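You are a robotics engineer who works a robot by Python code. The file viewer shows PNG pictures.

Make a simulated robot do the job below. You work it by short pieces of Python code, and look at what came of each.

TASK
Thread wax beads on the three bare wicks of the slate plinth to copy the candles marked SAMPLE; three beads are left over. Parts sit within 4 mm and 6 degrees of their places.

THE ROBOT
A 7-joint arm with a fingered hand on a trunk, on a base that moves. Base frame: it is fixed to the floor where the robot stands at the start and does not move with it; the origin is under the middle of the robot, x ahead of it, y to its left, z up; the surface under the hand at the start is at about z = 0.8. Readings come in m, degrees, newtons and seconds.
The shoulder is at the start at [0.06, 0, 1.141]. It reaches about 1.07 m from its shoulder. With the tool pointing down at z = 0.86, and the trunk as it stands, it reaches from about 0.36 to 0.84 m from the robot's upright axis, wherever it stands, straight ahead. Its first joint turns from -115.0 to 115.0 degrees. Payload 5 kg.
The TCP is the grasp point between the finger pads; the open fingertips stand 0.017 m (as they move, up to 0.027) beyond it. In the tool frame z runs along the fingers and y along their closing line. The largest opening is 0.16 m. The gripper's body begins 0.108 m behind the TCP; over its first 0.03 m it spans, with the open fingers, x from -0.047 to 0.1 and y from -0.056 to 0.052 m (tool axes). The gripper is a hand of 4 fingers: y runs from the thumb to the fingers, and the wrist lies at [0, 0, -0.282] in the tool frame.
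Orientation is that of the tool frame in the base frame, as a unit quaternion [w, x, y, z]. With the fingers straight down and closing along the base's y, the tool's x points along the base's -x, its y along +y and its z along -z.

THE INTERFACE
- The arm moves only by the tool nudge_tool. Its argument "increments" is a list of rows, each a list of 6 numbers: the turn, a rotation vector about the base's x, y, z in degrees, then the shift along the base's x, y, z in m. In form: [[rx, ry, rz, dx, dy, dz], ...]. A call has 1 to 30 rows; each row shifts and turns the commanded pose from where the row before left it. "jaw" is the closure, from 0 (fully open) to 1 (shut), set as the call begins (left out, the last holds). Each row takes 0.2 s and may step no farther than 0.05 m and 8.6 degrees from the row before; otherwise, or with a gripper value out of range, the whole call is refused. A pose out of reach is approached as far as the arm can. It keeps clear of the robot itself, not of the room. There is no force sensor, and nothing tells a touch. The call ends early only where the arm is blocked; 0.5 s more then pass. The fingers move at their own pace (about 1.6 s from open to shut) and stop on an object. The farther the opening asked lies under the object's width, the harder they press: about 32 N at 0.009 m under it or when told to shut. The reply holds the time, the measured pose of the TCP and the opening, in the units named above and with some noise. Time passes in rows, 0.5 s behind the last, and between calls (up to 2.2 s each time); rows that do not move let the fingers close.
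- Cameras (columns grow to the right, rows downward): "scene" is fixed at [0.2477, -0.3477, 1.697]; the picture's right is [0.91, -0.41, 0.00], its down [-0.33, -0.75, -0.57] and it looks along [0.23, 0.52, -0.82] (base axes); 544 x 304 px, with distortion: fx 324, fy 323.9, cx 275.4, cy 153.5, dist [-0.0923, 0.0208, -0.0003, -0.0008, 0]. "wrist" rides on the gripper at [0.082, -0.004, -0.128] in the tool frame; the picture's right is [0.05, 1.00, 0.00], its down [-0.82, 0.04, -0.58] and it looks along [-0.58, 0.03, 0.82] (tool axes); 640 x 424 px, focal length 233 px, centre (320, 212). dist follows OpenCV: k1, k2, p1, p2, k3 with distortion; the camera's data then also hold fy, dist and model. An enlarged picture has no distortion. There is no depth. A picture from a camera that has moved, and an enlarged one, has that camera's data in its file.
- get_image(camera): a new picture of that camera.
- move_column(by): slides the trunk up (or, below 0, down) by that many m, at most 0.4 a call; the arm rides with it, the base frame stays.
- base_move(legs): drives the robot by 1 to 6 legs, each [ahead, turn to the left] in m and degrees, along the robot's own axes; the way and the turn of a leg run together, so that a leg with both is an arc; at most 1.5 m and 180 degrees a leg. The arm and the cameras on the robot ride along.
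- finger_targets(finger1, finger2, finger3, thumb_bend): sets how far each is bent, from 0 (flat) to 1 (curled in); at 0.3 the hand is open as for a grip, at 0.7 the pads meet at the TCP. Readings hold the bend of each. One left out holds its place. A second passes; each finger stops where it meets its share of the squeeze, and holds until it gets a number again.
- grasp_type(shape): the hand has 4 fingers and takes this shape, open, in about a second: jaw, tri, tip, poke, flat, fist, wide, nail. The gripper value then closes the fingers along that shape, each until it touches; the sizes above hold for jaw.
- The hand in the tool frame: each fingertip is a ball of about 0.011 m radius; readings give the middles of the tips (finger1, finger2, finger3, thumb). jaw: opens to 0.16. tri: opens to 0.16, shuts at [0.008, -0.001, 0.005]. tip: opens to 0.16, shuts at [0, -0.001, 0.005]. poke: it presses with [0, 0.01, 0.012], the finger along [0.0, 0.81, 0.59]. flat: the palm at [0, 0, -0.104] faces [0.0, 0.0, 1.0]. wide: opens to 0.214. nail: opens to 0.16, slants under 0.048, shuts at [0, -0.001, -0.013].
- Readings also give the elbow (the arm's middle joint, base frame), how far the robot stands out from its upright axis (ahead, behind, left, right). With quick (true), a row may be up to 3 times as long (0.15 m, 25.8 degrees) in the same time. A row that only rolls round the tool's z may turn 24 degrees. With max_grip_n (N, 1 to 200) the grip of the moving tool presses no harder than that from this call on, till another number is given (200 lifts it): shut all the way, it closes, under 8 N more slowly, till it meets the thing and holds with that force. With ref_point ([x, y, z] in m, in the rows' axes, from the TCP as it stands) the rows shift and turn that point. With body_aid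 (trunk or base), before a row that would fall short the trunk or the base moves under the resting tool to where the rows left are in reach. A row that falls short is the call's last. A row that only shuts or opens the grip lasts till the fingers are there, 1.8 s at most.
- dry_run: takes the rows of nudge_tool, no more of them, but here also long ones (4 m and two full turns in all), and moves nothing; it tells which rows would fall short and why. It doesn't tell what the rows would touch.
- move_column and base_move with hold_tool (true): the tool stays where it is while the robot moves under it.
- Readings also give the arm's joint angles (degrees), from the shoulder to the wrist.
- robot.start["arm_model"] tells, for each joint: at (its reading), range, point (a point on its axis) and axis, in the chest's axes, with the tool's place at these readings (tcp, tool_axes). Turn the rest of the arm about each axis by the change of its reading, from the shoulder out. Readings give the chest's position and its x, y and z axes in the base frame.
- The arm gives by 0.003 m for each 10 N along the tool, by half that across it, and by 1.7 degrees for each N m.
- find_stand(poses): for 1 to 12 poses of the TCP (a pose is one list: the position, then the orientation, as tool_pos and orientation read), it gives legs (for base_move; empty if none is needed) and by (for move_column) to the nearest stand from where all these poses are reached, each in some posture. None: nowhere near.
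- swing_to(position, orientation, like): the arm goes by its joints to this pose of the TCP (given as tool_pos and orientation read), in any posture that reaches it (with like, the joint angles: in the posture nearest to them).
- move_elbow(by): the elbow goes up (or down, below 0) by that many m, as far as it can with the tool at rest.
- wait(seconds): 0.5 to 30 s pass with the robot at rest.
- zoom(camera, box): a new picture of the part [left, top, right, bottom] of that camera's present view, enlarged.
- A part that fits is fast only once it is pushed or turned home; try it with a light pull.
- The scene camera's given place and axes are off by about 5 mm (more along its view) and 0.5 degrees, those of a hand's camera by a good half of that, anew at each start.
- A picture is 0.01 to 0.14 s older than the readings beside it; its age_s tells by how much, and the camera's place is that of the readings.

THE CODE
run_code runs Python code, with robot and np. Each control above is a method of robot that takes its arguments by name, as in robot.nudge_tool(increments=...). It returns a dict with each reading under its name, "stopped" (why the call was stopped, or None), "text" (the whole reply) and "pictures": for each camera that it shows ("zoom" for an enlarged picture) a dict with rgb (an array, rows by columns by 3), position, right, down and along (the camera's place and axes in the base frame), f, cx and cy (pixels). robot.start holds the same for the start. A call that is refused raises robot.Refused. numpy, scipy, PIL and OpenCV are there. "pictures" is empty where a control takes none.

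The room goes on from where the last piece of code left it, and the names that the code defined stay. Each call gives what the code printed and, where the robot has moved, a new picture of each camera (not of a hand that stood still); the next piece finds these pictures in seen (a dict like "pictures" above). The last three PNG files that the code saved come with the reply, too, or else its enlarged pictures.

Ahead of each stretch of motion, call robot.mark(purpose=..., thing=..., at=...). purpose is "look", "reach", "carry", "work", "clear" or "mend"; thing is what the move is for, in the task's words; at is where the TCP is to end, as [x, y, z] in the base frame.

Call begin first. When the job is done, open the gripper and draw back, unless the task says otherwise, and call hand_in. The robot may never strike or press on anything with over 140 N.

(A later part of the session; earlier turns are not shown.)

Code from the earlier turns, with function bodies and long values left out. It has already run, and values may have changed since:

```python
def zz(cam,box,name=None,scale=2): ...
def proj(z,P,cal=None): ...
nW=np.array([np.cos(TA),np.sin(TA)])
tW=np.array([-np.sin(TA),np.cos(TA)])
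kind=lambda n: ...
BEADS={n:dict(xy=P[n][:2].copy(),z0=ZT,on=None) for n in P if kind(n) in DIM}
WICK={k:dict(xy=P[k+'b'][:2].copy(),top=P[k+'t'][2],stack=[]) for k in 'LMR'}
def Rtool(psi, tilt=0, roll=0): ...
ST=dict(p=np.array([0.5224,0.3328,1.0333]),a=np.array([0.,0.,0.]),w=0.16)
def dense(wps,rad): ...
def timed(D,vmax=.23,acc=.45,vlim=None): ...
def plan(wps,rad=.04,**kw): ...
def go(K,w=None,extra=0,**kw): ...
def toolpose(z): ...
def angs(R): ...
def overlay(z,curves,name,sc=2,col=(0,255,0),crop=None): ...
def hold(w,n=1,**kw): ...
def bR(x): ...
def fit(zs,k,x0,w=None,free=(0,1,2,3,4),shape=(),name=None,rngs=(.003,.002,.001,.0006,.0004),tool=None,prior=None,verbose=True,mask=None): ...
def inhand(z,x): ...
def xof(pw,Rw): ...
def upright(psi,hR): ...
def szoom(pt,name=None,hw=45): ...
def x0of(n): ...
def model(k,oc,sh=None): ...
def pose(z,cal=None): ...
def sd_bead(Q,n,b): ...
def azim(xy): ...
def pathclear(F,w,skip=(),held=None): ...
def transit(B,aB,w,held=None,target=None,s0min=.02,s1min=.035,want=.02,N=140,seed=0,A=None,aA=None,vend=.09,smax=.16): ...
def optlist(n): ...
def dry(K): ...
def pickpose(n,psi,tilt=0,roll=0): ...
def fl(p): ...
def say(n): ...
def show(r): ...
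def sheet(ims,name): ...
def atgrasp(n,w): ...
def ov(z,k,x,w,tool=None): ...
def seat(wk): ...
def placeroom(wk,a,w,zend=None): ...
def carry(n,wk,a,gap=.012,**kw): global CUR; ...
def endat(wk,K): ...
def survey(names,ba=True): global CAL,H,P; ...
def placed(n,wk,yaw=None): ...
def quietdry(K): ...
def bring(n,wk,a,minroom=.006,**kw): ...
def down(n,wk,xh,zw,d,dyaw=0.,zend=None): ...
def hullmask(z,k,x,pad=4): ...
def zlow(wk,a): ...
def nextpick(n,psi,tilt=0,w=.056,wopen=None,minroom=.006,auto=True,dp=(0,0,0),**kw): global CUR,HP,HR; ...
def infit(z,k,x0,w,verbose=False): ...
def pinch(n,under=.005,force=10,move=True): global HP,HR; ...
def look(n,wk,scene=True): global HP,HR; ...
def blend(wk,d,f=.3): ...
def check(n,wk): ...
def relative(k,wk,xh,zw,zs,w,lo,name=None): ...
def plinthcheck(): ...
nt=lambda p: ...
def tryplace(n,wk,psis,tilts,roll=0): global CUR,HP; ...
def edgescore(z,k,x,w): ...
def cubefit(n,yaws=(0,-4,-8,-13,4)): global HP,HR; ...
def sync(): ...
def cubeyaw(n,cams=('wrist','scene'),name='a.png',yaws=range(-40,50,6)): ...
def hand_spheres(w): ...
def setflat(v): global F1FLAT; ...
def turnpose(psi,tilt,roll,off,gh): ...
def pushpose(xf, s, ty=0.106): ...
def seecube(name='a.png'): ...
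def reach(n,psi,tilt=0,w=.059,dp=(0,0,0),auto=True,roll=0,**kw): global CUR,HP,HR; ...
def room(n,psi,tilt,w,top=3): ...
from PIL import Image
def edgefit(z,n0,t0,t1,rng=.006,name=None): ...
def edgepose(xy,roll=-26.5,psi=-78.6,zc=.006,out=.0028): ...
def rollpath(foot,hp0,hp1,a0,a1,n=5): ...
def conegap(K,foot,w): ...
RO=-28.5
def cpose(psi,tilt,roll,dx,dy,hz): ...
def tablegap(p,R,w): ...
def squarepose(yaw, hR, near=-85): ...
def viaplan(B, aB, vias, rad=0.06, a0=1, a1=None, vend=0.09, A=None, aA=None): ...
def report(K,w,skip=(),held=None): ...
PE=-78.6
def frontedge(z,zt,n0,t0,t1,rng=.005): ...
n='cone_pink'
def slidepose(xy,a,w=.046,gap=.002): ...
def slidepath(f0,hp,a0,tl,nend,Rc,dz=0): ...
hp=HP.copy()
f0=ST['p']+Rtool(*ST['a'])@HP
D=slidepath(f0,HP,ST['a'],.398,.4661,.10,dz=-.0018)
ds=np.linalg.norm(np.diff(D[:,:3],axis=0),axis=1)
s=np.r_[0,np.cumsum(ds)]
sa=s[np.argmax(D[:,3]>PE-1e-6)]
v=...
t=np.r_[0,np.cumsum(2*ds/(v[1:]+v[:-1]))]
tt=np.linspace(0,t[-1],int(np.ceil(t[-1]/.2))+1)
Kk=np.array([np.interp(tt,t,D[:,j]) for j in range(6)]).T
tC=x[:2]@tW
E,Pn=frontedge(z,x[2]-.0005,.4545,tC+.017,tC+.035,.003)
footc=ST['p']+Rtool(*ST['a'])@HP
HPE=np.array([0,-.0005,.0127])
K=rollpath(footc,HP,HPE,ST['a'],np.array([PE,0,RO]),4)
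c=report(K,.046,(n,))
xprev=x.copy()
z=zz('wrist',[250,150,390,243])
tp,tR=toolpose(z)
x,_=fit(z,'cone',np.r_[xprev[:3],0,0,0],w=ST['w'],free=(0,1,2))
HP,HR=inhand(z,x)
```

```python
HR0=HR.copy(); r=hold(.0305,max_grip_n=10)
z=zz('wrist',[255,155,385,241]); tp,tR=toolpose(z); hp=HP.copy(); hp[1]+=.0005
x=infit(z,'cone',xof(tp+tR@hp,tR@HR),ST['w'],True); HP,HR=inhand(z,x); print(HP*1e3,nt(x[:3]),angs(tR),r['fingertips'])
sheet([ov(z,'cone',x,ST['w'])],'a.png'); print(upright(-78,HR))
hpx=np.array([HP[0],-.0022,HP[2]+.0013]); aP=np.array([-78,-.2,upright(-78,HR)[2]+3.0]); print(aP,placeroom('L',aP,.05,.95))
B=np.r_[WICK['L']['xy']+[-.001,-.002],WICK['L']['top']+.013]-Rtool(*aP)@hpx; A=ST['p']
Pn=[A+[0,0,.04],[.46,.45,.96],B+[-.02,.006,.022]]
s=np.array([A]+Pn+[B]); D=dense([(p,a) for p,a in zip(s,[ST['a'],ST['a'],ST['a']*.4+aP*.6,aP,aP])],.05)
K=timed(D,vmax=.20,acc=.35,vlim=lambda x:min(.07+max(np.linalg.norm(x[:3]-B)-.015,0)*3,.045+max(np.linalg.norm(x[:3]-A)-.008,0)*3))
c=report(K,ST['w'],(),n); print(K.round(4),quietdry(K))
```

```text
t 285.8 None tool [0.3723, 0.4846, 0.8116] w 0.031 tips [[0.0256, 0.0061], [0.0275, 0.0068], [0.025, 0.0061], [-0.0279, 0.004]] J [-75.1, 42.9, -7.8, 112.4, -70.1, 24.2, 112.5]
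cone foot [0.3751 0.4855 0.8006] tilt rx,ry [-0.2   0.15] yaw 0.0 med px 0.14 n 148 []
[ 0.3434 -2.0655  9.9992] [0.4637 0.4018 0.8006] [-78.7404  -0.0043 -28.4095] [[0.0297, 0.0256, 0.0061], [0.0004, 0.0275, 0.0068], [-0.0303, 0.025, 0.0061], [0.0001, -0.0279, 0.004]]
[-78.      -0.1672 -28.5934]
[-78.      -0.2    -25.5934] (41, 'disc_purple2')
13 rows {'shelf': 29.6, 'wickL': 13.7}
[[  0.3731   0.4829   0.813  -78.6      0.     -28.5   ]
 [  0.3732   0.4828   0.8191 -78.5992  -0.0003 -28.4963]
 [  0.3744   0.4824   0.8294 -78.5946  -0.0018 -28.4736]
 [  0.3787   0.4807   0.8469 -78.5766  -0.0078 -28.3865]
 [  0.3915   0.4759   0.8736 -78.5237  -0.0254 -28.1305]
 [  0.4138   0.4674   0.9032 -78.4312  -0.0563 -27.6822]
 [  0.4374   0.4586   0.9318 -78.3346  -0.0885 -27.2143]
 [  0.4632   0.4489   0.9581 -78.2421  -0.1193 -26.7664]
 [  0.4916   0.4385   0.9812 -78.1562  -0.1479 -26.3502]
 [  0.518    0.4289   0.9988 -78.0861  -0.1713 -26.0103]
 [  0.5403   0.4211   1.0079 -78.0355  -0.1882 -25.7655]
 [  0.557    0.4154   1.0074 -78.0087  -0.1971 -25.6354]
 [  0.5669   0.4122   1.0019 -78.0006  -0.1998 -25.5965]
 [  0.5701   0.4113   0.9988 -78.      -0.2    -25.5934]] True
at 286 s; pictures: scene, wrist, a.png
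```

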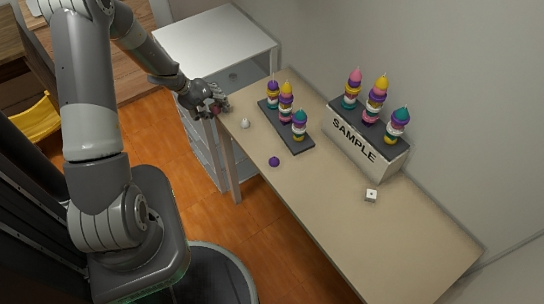

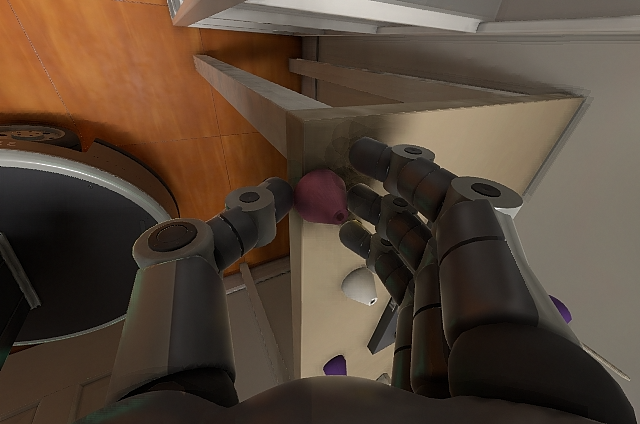

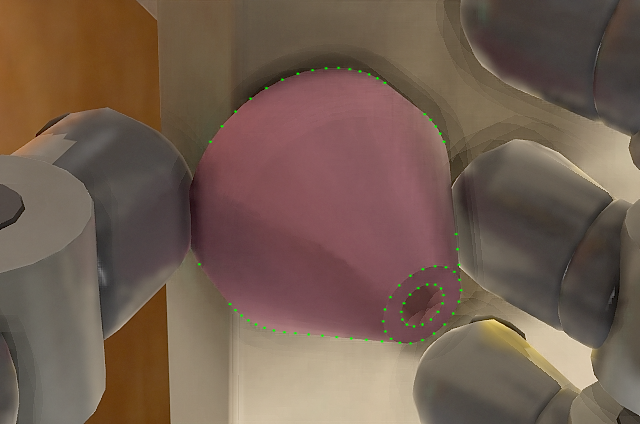

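```python
pL=ST['p']+[0,0,.012]; K=plan([(pL,ST['a'])],vmax=.04,acc=.2); assert quietdry(K)
robot.mark(purpose='carry',thing=say(n),at=fl(B)); r=go(K)
for i in range(2):
    z=zz('wrist',[255,155,385,241]); tp,tR=toolpose(z)
    x=infit(z,'cone',xof(tp+tR@HP,tR@HR),ST['w'],True); HP,HR=inhand(z,x); print(HP*1e3,nt(x[:3]))
sheet([ov(z,'cone',x,ST['w']),szoom(x[:3]+[0,0,.01],hw=24)['rgb']],'a.png')
```

```text
cmd [0.3731 0.4829 0.825 ] [-78.6   0.  -28.5] 3 rows
t 287.1 None tool [0.3715, 0.4847, 0.8226] w 0.0317 tips [[0.0257, 0.0072], [0.0262, 0.0066], [0.025, 0.0061], [-0.0279, 0.004]] J [-74.4, 41.3, -7.0, 112.9, -69.0, 25.3, 110.2]
cone foot [0.3744 0.4852 0.8129] tilt rx,ry [-0.42  1.86] yaw 0.1 med px 0.16 n 149 []
[ 0.3767 -2.7087  9.6522] [0.4629 0.4017 0.8129]
cone foot [0.3744 0.4852 0.8129] tilt rx,ry [-0.42  1.86] yaw 0.1 med px 0.16 n 149 []
[ 0.3765 -2.7099  9.6515] [0.4629 0.4017 0.8129]
at 287 s; pictures: scene, wrist, a.png
```

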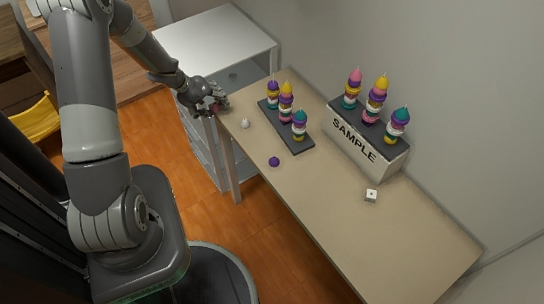

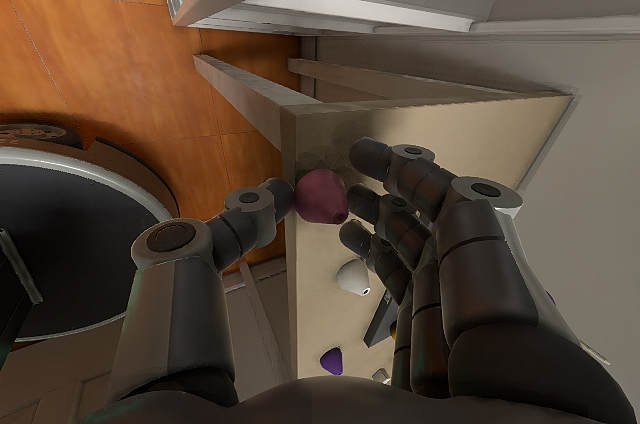

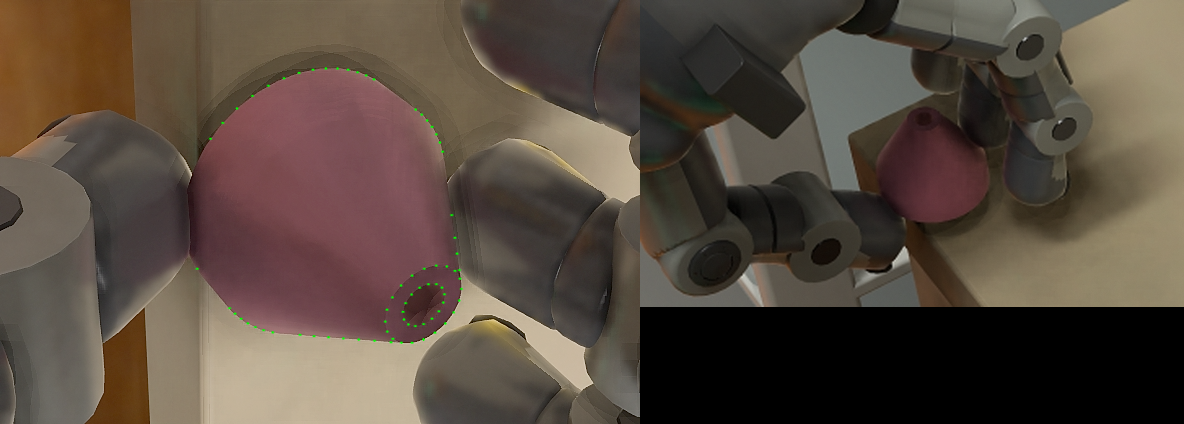

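```python
aP=upright(-78,HR)+[0,0,.4]; hpx=HP+[0,0,.0004]
B=np.r_[WICK['L']['xy']+[-.001,-.002],WICK['L']['top']+.013]-Rtool(*aP)@hpx; A=ST['p']
Pn=[A+[0,0,.028],[.46,.45,.96],B+[-.02,.006,.022]]
s=np.array([A]+Pn+[B]); D=dense([(p,a) for p,a in zip(s,[ST['a'],ST['a'],ST['a']*.4+aP*.6,aP,aP])],.04)
K=timed(D,vmax=.19,acc=.3,vlim=lambda x:.07+max(np.linalg.norm(x[:3]-B)-.015,0)*3)
c=report(K,ST['w'],(),n); assert c>.008 and quietdry(K)
robot.mark(purpose='carry',thing=say(n),at=endat('L',K)); go(K); xh,zw,d=look(n,'L')
```

```text
13 rows {'shelf': 38.0, 'wickL': 12.0}
cmd [0.5703 0.4113 0.9977] [-78.      -0.0937 -29.9522] 13 rows
t 290.1 None tool [0.5682, 0.4135, 0.996] w 0.0304 tips [[0.0257, 0.0072], [0.0259, 0.0059], [0.025, 0.0061], [-0.0285, 0.0039]] J [-42.9, 27.1, 3.8, 103.8, -47.5, 33.9, 56.3]
cone foot [0.5702 0.4142 0.9847] tilt rx,ry [-0.26  0.08] yaw 0.5 med px 0.16 n 148 []
 reading-cmd [-2.4  2.  -3.3] in hand [ 0.44 -2.76  9.72] foot over tip 13.3
 wrist: wick-bead 0.50 mm along [0.5949 0.8038] (map 2.21) n 40 len 21 dia 3.6
 scene: wick-bead -1.33 mm along [-0.9173  0.3981] (map -3.35) n 40 dia 3.5 bead shift [2.9 1.5]
 => [ 1.35 -0.34] map: [3.67 0.04] lines 2
 wick in the command frame - map [ 0.13 -2.32]
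at 290 s; pictures: scene, wrist, a.png
```

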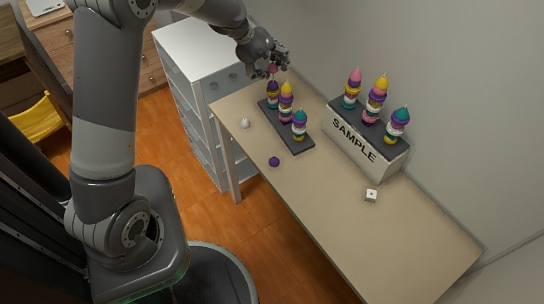

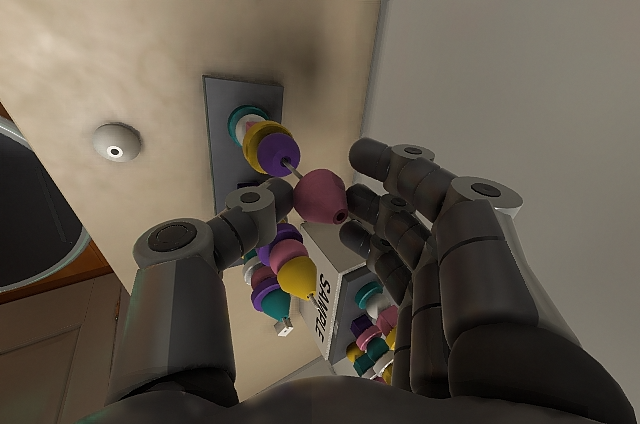

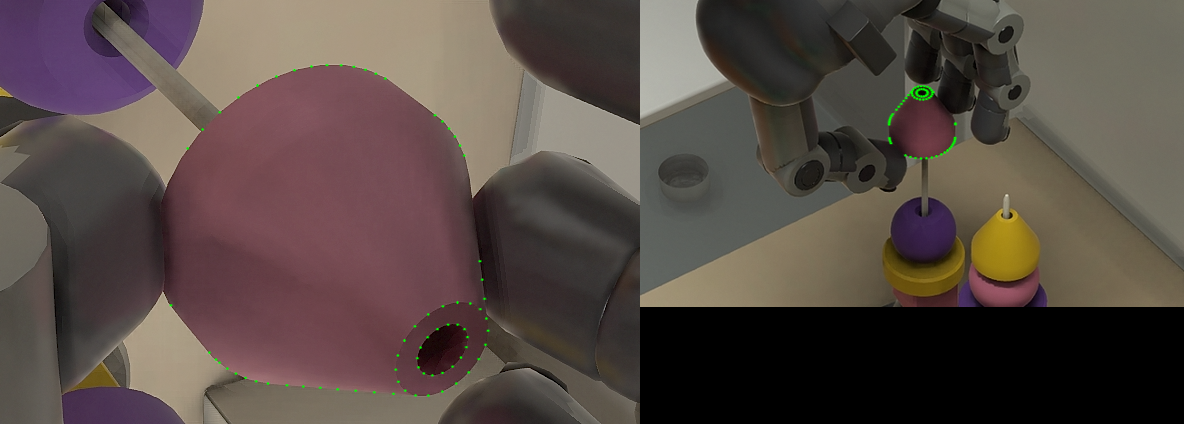

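```python
x=down(n,'L',xh,zw,d+[-.0003,.0003],zend=seat('L')+.0145-(Rtool(*ST['a'])@HP)[2])
```

```text
room 35.2 ball_pink2
cmd [0.5713 0.4112 0.9551] [-77.9995  -0.3315 -30.0889] 7 rows
t 291.8 None tool [0.5706, 0.4135, 0.9553] w 0.0302 tips [[0.0257, 0.0072], [0.0259, 0.0059], [0.025, 0.0061], [-0.0285, 0.0039]] J [-45.3, 30.8, 0.5, 105.2, -50.1, 27.9, 63.4]
moved in the pinch (mm) [ 0.02  0.26 -0.01] lean [0.2 0.2] yaw 0.5 foot over seat 14.6
at 292 s; pictures: scene, wrist, a.png
```

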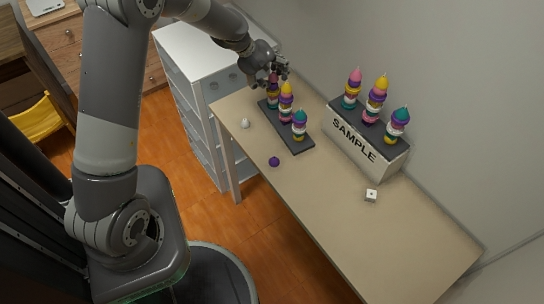

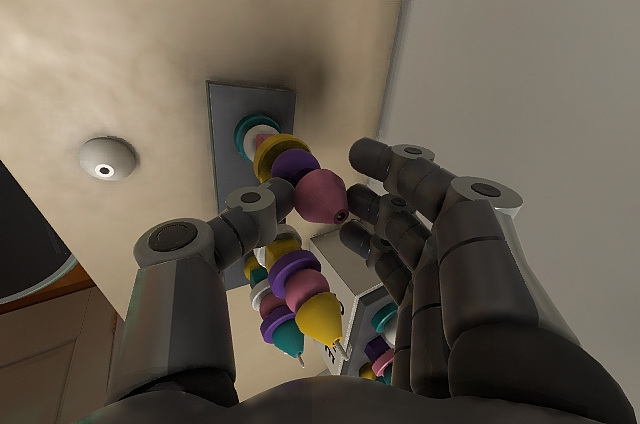

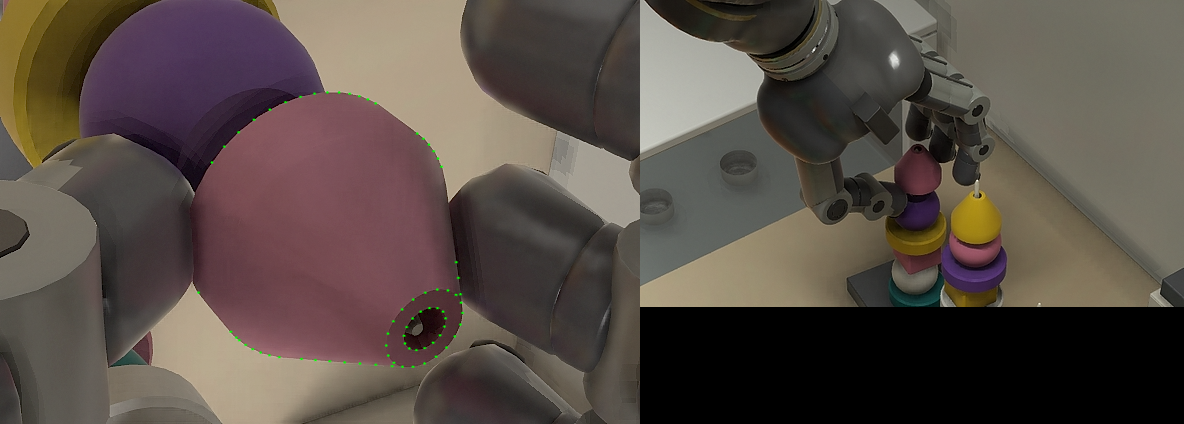

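```python
robot.mark(purpose='clear',thing=say(n),at=fl(ST['p'])); hold(.06); placed(n,'L')
ims=[]
for c_ in('cube_pink','cube_purple','cube_yellow','cube_teal'):
    print(c_,cubeyaw(c_,name=c_+'.png')); ims.append(np.array(Image.open(c_+'.png').convert('RGB').resize((640,360))))
Image.fromarray(np.vstack([np.hstack(ims[:2]),np.hstack(ims[2:])])).save('a.png')
```

```text
t 292.8 None tool [0.5706, 0.4135, 0.9557] w 0.0601 tips [[0.0404, 0.007], [0.0407, 0.0057], [0.0402, 0.0062], [-0.0427, 0.0041]] J [-45.3, 30.7, 0.5, 105.2, -50.0, 27.9, 63.4]
cube_pink wrist score 0.21 yaw -21.0 off wick [0.6 0. ]
cube_pink scene score 0.49 yaw -44.4 off wick [ 0.  -0.6]
cube_pink [array([ 0.5744,  0.4143,  0.8608,  0.    ,  0.    , -0.3661]), array([ 0.5739,  0.4137,  0.8608,  0.    ,  0.    , -0.7742])]
cube_purple wrist score 0.26 yaw 39.1 off wick [-0.3 -1.2]
cube_purple scene score 0.55 yaw 4.8 off wick [ 0.2 -0.3]
cube_purple [array([0.581 , 0.3256, 0.8168, 0.    , 0.    , 0.6817]), array([0.5815, 0.3266, 0.8168, 0.    , 0.    , 0.083 ])]
cube_yellow wrist score 0.32 yaw 4.8 off wick [-0.8  0.3]
cube_yellow scene score 0.51 yaw 7.1 off wick [-1.3  0.3]
cube_yellow [array([0.5802, 0.3264, 0.9008, 0.    , 0.    , 0.0829]), array([0.5797, 0.3265, 0.9008, 0.    , 0.    , 0.1235])]
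cube_teal wrist score 0.31 yaw -18.5 off wick [-0.3 -1.3]
cube_teal scene score 0.56 yaw 7.3 off wick [ 0.  -0.3]
cube_teal [array([ 0.5882,  0.2374,  0.8471,  0.    ,  0.    , -0.3228]), array([0.5886, 0.2383, 0.8471, 0.    , 0.    , 0.1269])]
at 293 s; pictures: scene, wrist, cube_yellow.png, cube_teal.png, a.png
```

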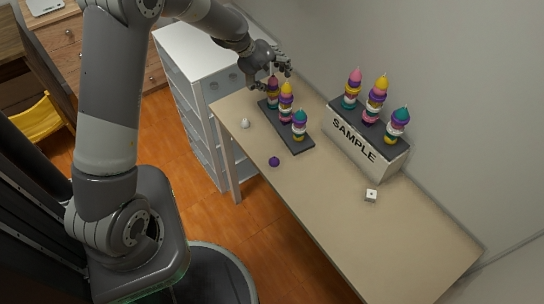

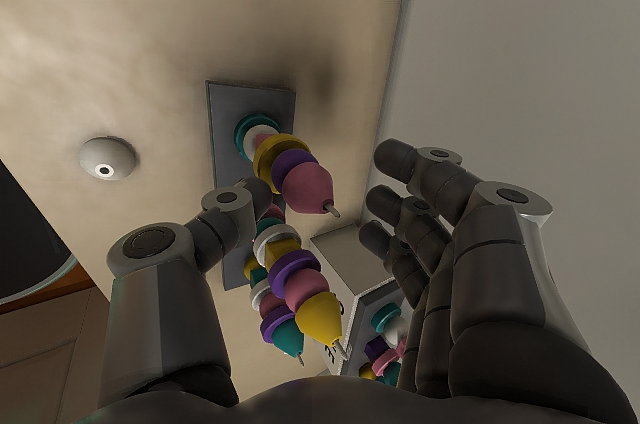

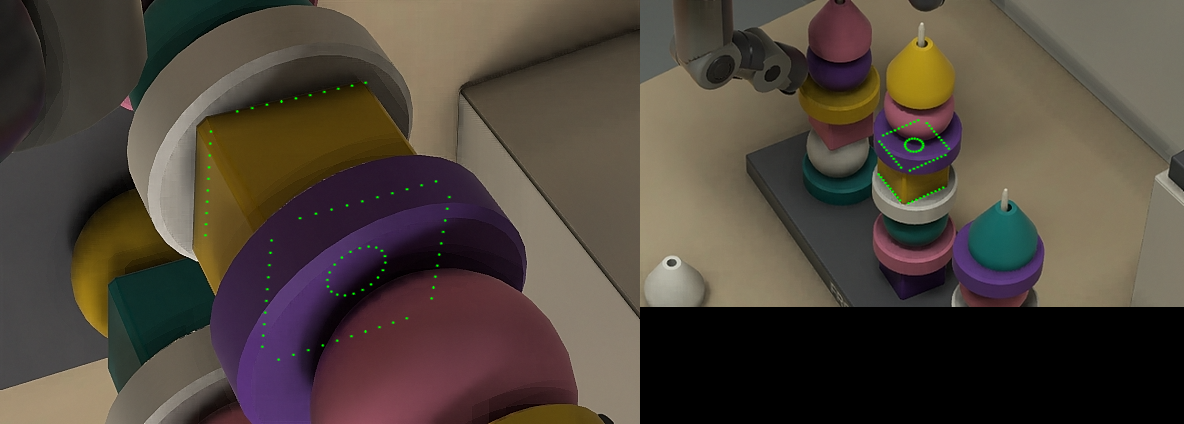

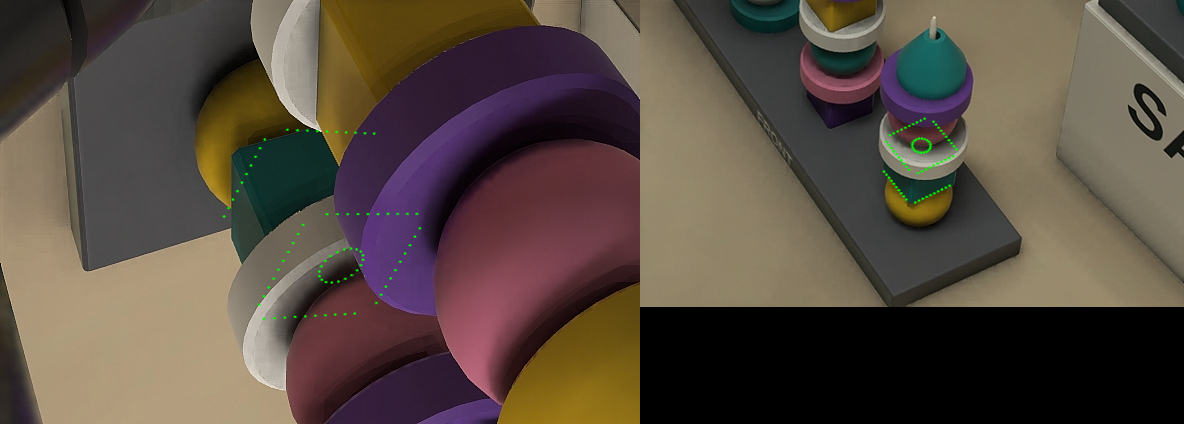

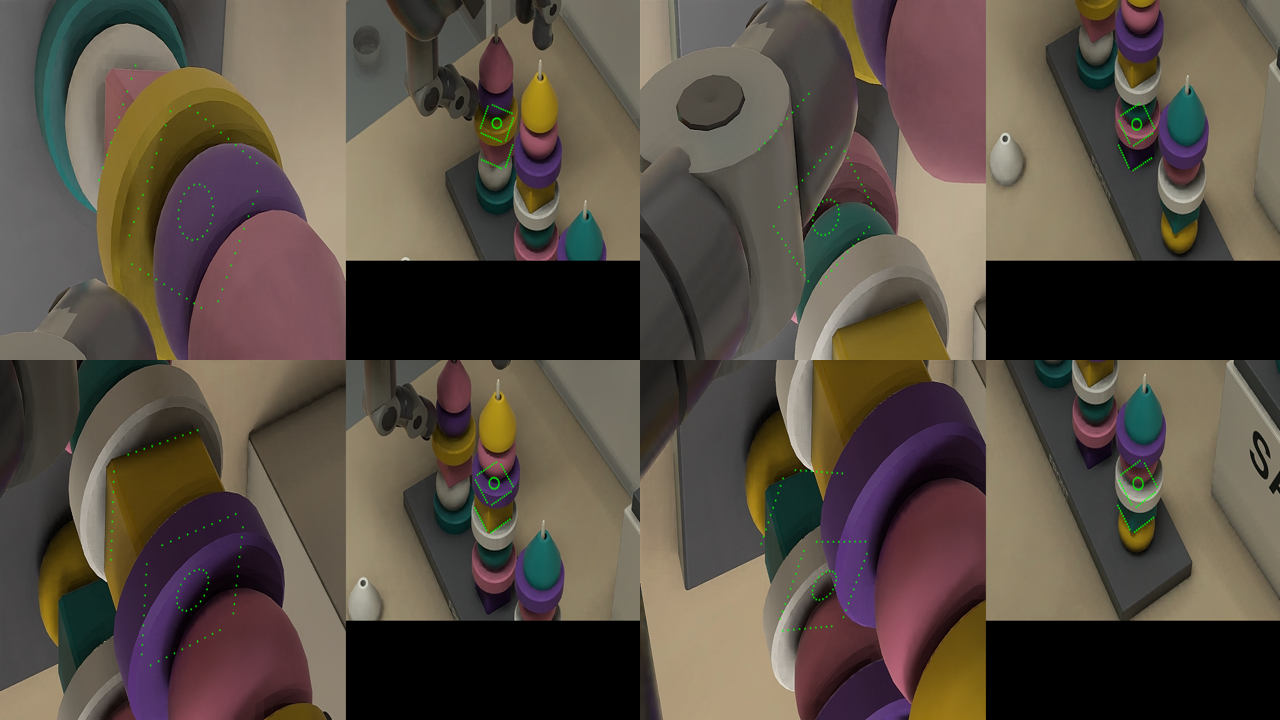

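```python
A=ST['p']; B=np.array([.425,.385,1.075]); aB=np.array([-78,0,-25.])
K=plan([(A+[0,0,.085],ST['a']),(B,aB)],rad=.05,vmax=.2,acc=.4)
cs=[report(K,ww) for ww in(.06,.10,.13,.16)]; print(K.round(3)); assert min(cs)>.006 and quietdry(K)
robot.mark(purpose='clear',thing=say(n),at=fl(B)); go(K,w=.16)
zs=szoom(np.array([.665,.22,.94]),'s.png',hw=85)
zf=robot.get_image(camera='wrist')['pictures']['wrist']; Image.fromarray(zf['rgb']).resize((1280,848),Image.LANCZOS).save('w.png')
```

```text
9 rows {'cone_pink': 7.5, 'wickL': 27.3}
9 rows {'ball_purple': 24.0, 'cone_pink': 24.8}
9 rows {'disc_yellow': 33.4, 'ball_purple': 37.8, 'cone_pink': 37.7}
9 rows {}
[[  0.571   0.411   0.955 -77.999  -0.332 -30.089]
 [  0.571   0.411   0.964 -77.999  -0.332 -30.089]
 [  0.571   0.411   0.987 -77.999  -0.332 -30.089]
 [  0.564   0.41    1.023 -78.     -0.315 -29.837]
 [  0.535   0.405   1.048 -78.     -0.25  -28.836]
 [  0.498   0.398   1.058 -78.     -0.166 -27.547]
 [  0.467   0.392   1.065 -78.     -0.095 -26.452]
 [  0.444   0.388   1.07  -78.     -0.043 -25.663]
 [  0.43    0.386   1.074 -78.     -0.012 -25.179]
 [  0.425   0.385   1.075 -78.      0.    -25.   ]]
cmd [0.425 0.385 1.075] [-78.   0. -25.] 9 rows
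t 295.1 None tool [0.4229, 0.387, 1.0742] w 0.1596 tips [[0.0898, 0.0061], [0.0914, 0.0067], [0.09, 0.0058], [-0.0936, 0.0041]] J [-46.6, 7.8, 9.8, 116.8, -41.7, 47.2, 52.0]
at 295 s; pictures: scene, wrist, s.png, w.png
```

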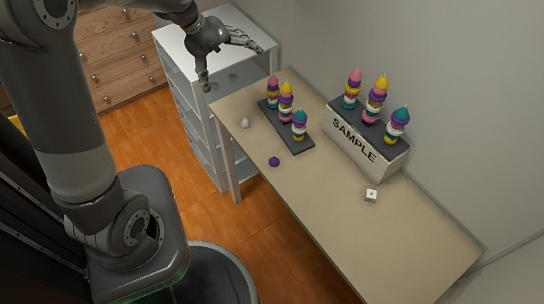

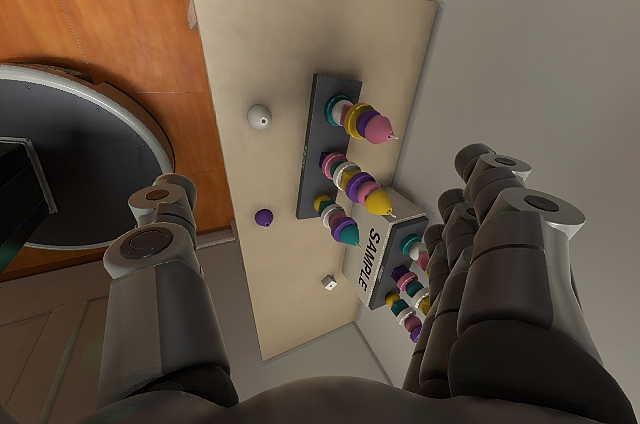

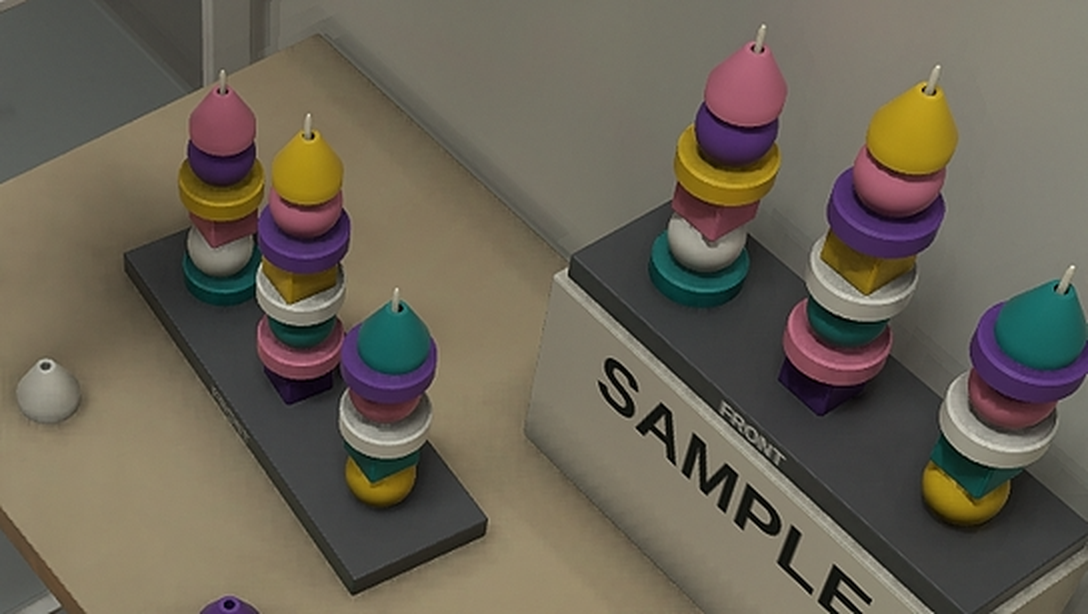

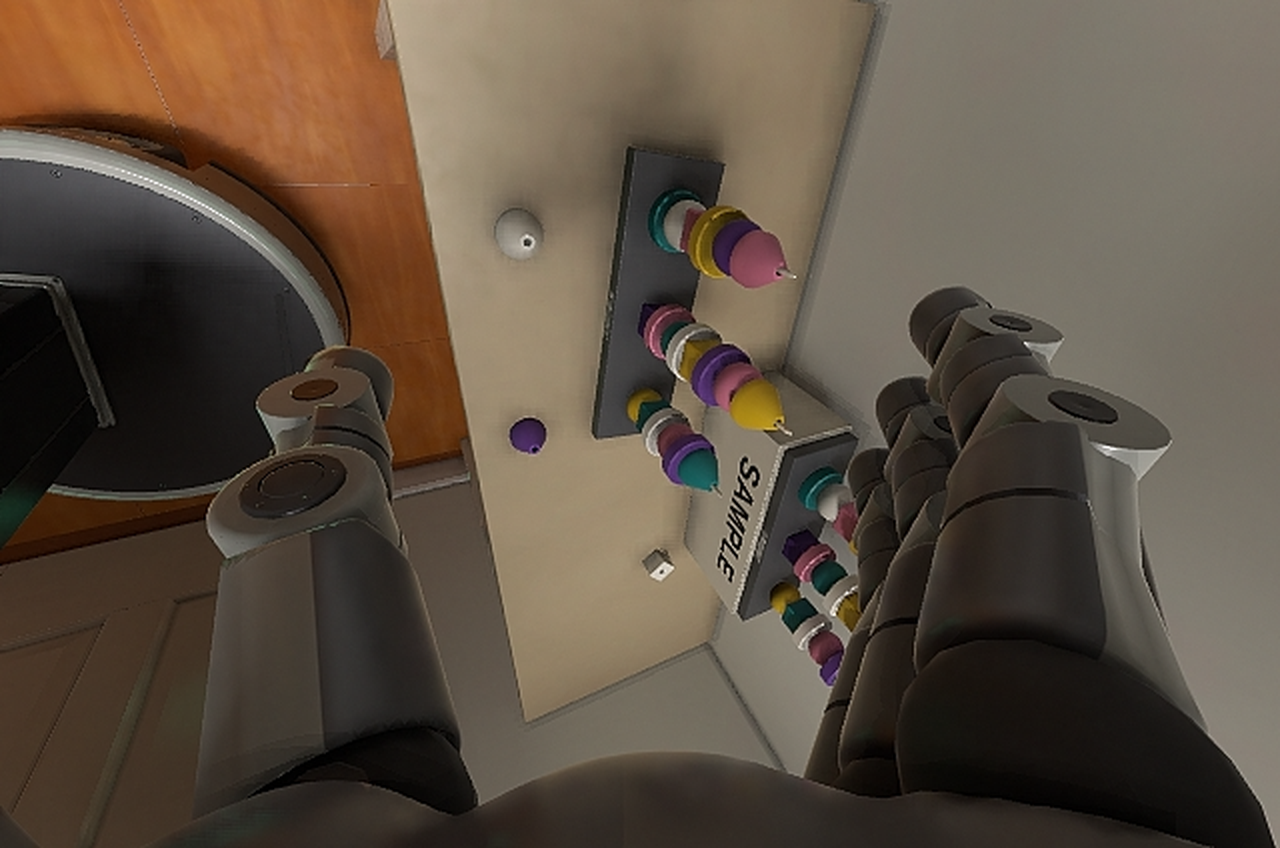

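```python
def vismask(n):
    def m(z,Q):
        C=pose(z)[0]; u=C-Q; u/=np.linalg.norm(u,axis=1)[:,None]; ok=np.ones(len(Q),bool)
        for s_ in np.arange(.003,.16,.002):
            Pp=Q+u*s_
            for k,bb in BEADS.items():
                if k!=n and bb['on']: ok&=sd_bead(Pp,k,bb)>(.0012 if s_>.006 else -.001)
        return ok&(Q[:,2]<BEADS[n]['z0']+.02)
    return m
ims=[]
for c_ in('cube_pink','cube_purple','cube_yellow','cube_teal'):
    bb=BEADS[c_]; c=np.r_[bb['xy'],bb['z0']+.008]; row=[]
    for cam in('scene','wrist'):
        if cam=='scene': z=szoom(c,hw=45)
        else: u,v=proj(zf,c[None])[0]; z=zz('wrist',[int(u)-53,int(v)-35,int(u)+53,int(v)+35])
        m=vismask(c_); ys=[]
        for y0 in(0,5,10):
            try:
                xq,_=fit(z,'cube',np.r_[bb['xy'],bb['z0'],0,0,np.radians(y0)],free=(0,1,5),rngs=(.003,.002,.001,.0006),verbose=False,mask=m); ys.append(round(float(np.degrees(xq[5])),1))
                if y0==5: xk=xq
            except Exception as e: ys.append(None)
        Pm,Tm,Vm=model('cube',bR(xk).T@(pose(z)[0]-xk[:3])); Q=xk[:3]+Pm@bR(xk).T; Q=Q[Vm&m(z,Q)]
        print(c_,cam,ys,'n',len(Q),'off',((xk[:2]-bb['xy'])*1e3).round(1))
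        im=overlay(z,[Q],None); uv=proj(z,c[None])[0]*2; u,v=int(uv[0]),int(uv[1]); row.append(np.array(Image.fromarray(im).crop((u-150,v-130,u+150,v+130))))
    ims.append(np.vstack(row))
Image.fromarray(np.hstack(ims)).resize((1800,780),Image.LANCZOS).save('a.png')
for c_ in('cone_pink','cone_yellow','cone_teal'):
    bb=BEADS[c_]; z=szoom(np.r_[bb['xy'],bb['z0']+.015],hw=45); xq,_=fit(z,'cone',x0of(c_),free=(0,2),rngs=(.003,.002,.001),verbose=False); print(c_,'foot - seat %.1f mm'%((xq[2]-bb['z0'])*1e3),'x off %.1f'%((xq[0]-bb['xy'][0])*1e3))
for c_ in('cone_white','cone_purple','cube_white'):
    bb=BEADS[c_]; z=szoom(np.r_[bb['xy'],bb['z0']+.015],hw=45); xq,_=fit(z,kind(c_),x0of(c_),free=(0,1,5) if 'cube' in c_ else (0,1),rngs=(.003,.002,.001),verbose=False); print(c_,'moved',((xq[:2]-bb['xy'])*1e3).round(1),np.degrees(xq[5]).round(1))
plinthcheck()
Image.open('a.png').save('a.png')
```

```text
cube_pink scene [4.2, 4.1, 4.2] n 40 off [0.5 0.8]
cube_pink wrist [3.8, 3.8, 3.8] n 32 off [-2.3 -0.4]
cube_purple scene [3.2, 3.2, 3.2] n 40 off [ 0.7 -0.5]
cube_purple wrist [2.9, 2.9, 2.9] n 39 off [-2.4 -0.4]
cube_yellow scene [5.3, 5.3, 5.3] n 40 off [-1.5  0. ]
cube_yellow wrist [5.4, 5.4, 5.4] n 40 off [-4.7  0.7]
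cube_teal scene [4.7, 4.7, 4.7] n 40 off [ 0.2 -0.4]
cube_teal wrist [4.7, 4.6, 4.7] n 40 off [-3.1  0.5]
cone_pink foot - seat -0.2 mm x off -0.3
cone_yellow foot - seat -0.0 mm x off 0.7
cone_teal foot - seat 0.3 mm x off 1.2
cone_white moved [-0.  -0.1] 0.0
cone_purple moved [-0. -0.] 0.0
cube_white moved [-0.1 -0.1] -37.3
wicks against the map in the scene picture, mm: ['L hidden', 'M 0.16 (n40)', 'R -2.97 (n40)']
at 295 s; pictures: a.png
```

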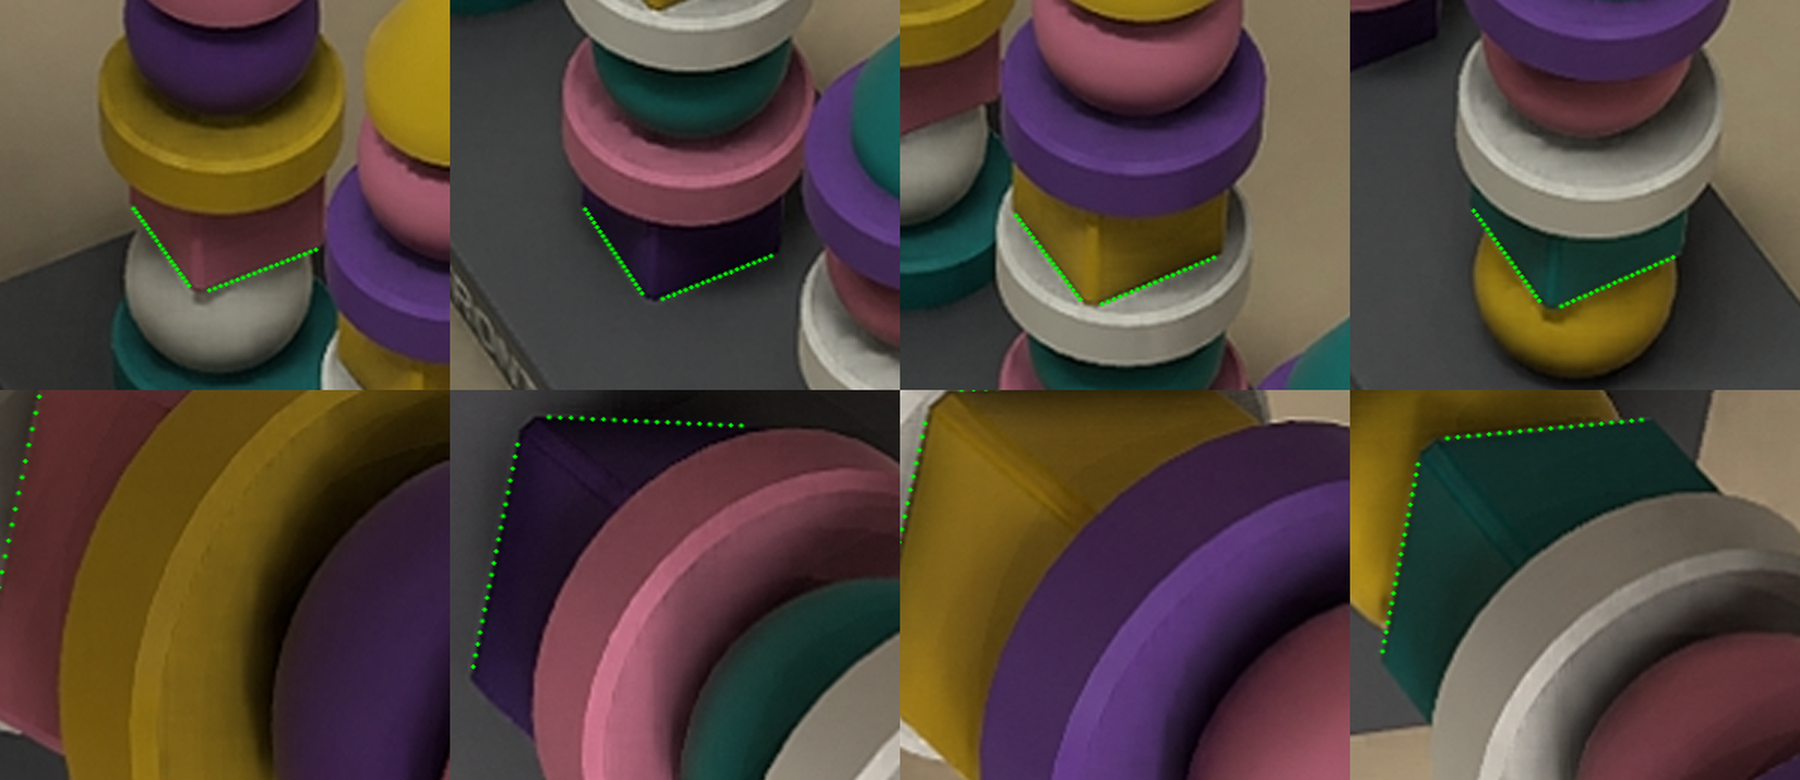

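```python
s0=robot.start['pictures']['scene']['rgb'].astype(float); s1=robot.get_image(camera='scene')['pictures']['scene']['rgb'].astype(float)
s1*=s0[150:300,400:540].mean((0,1))/s1[150:300,400:540].mean((0,1))
df=np.clip(np.abs(s1-s0).max(2)*4,0,255).astype(np.uint8)
crop=lambda a:np.array(Image.fromarray(np.clip(a,0,255).astype(np.uint8)).convert('RGB').crop((200,50,440,240)).resize((720,570),Image.LANCZOS))
Image.fromarray(np.hstack([crop(s0),crop(s1),crop(df)])).save('a.png')
z=szoom(np.r_[WICK['M']['xy'],.93],hw=45)
Image.fromarray(overlay(z,[np.array([np.r_[WICK[k]['xy'],h] for k in 'LMR' for h in (WICK[k]['top'],WICK[k]['top']-.005,WICK[k]['top']-.010)])],None)).save('s.png')
```

```text
at 295 s; pictures: s.png
```

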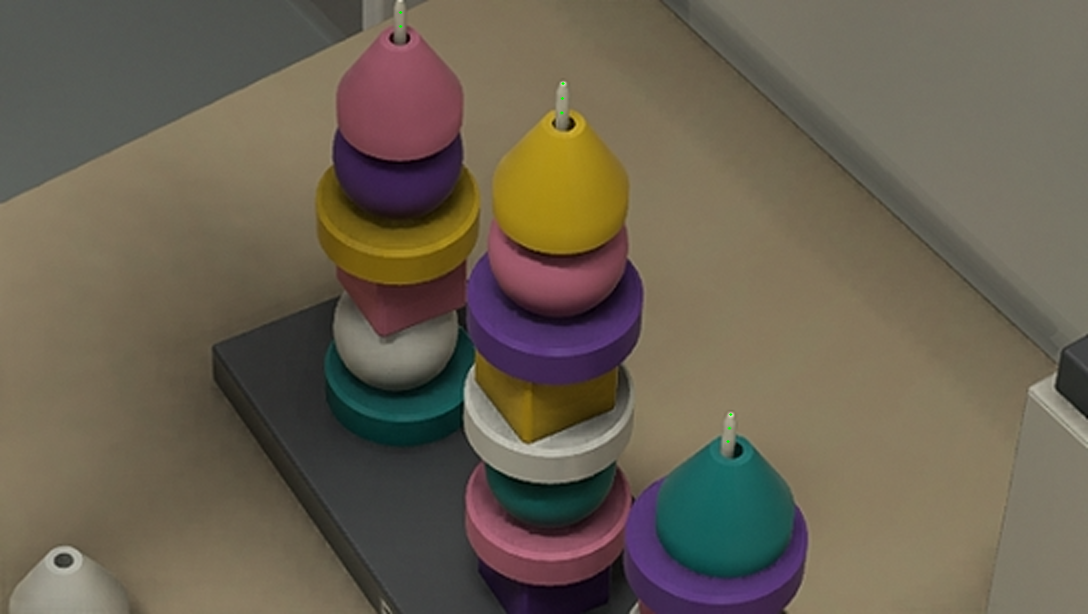

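View a.png

```text
The path a.png is not an absolute path, it should start with `/`. Maybe you meant /a.png?
```

```python
Image.fromarray(np.hstack([crop(s0),crop(s1),crop(df)])).save('cmp.png')
```

```text
at 295 s; pictures: none, as the robot has not moved
```

```python
import os
im=Image.fromarray(np.hstack([crop(s0),crop(s1),crop(df)])).resize((1728,456),Image.LANCZOS); im.save('cmp2.png'); print(os.path.abspath('cmp2.png'))
```

```text
/workdir/runs/start0/cmp2.png
at 295 s; pictures: cmp2.png
```

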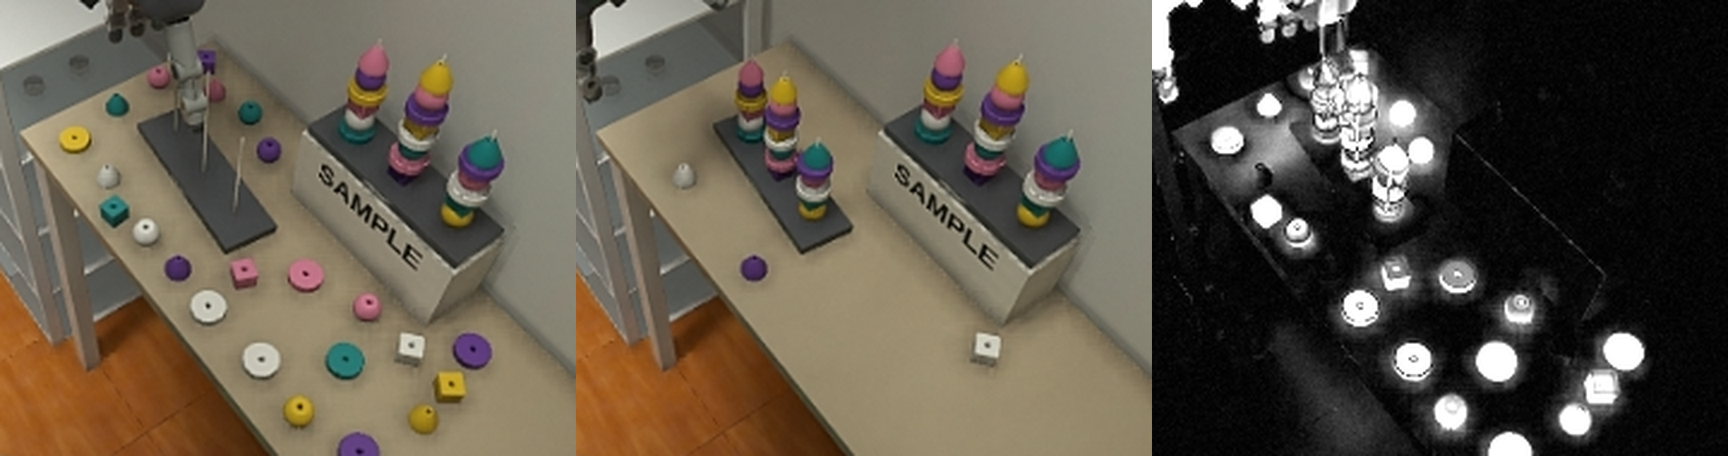

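Request:
hand_in()

```text
Handed in.
```

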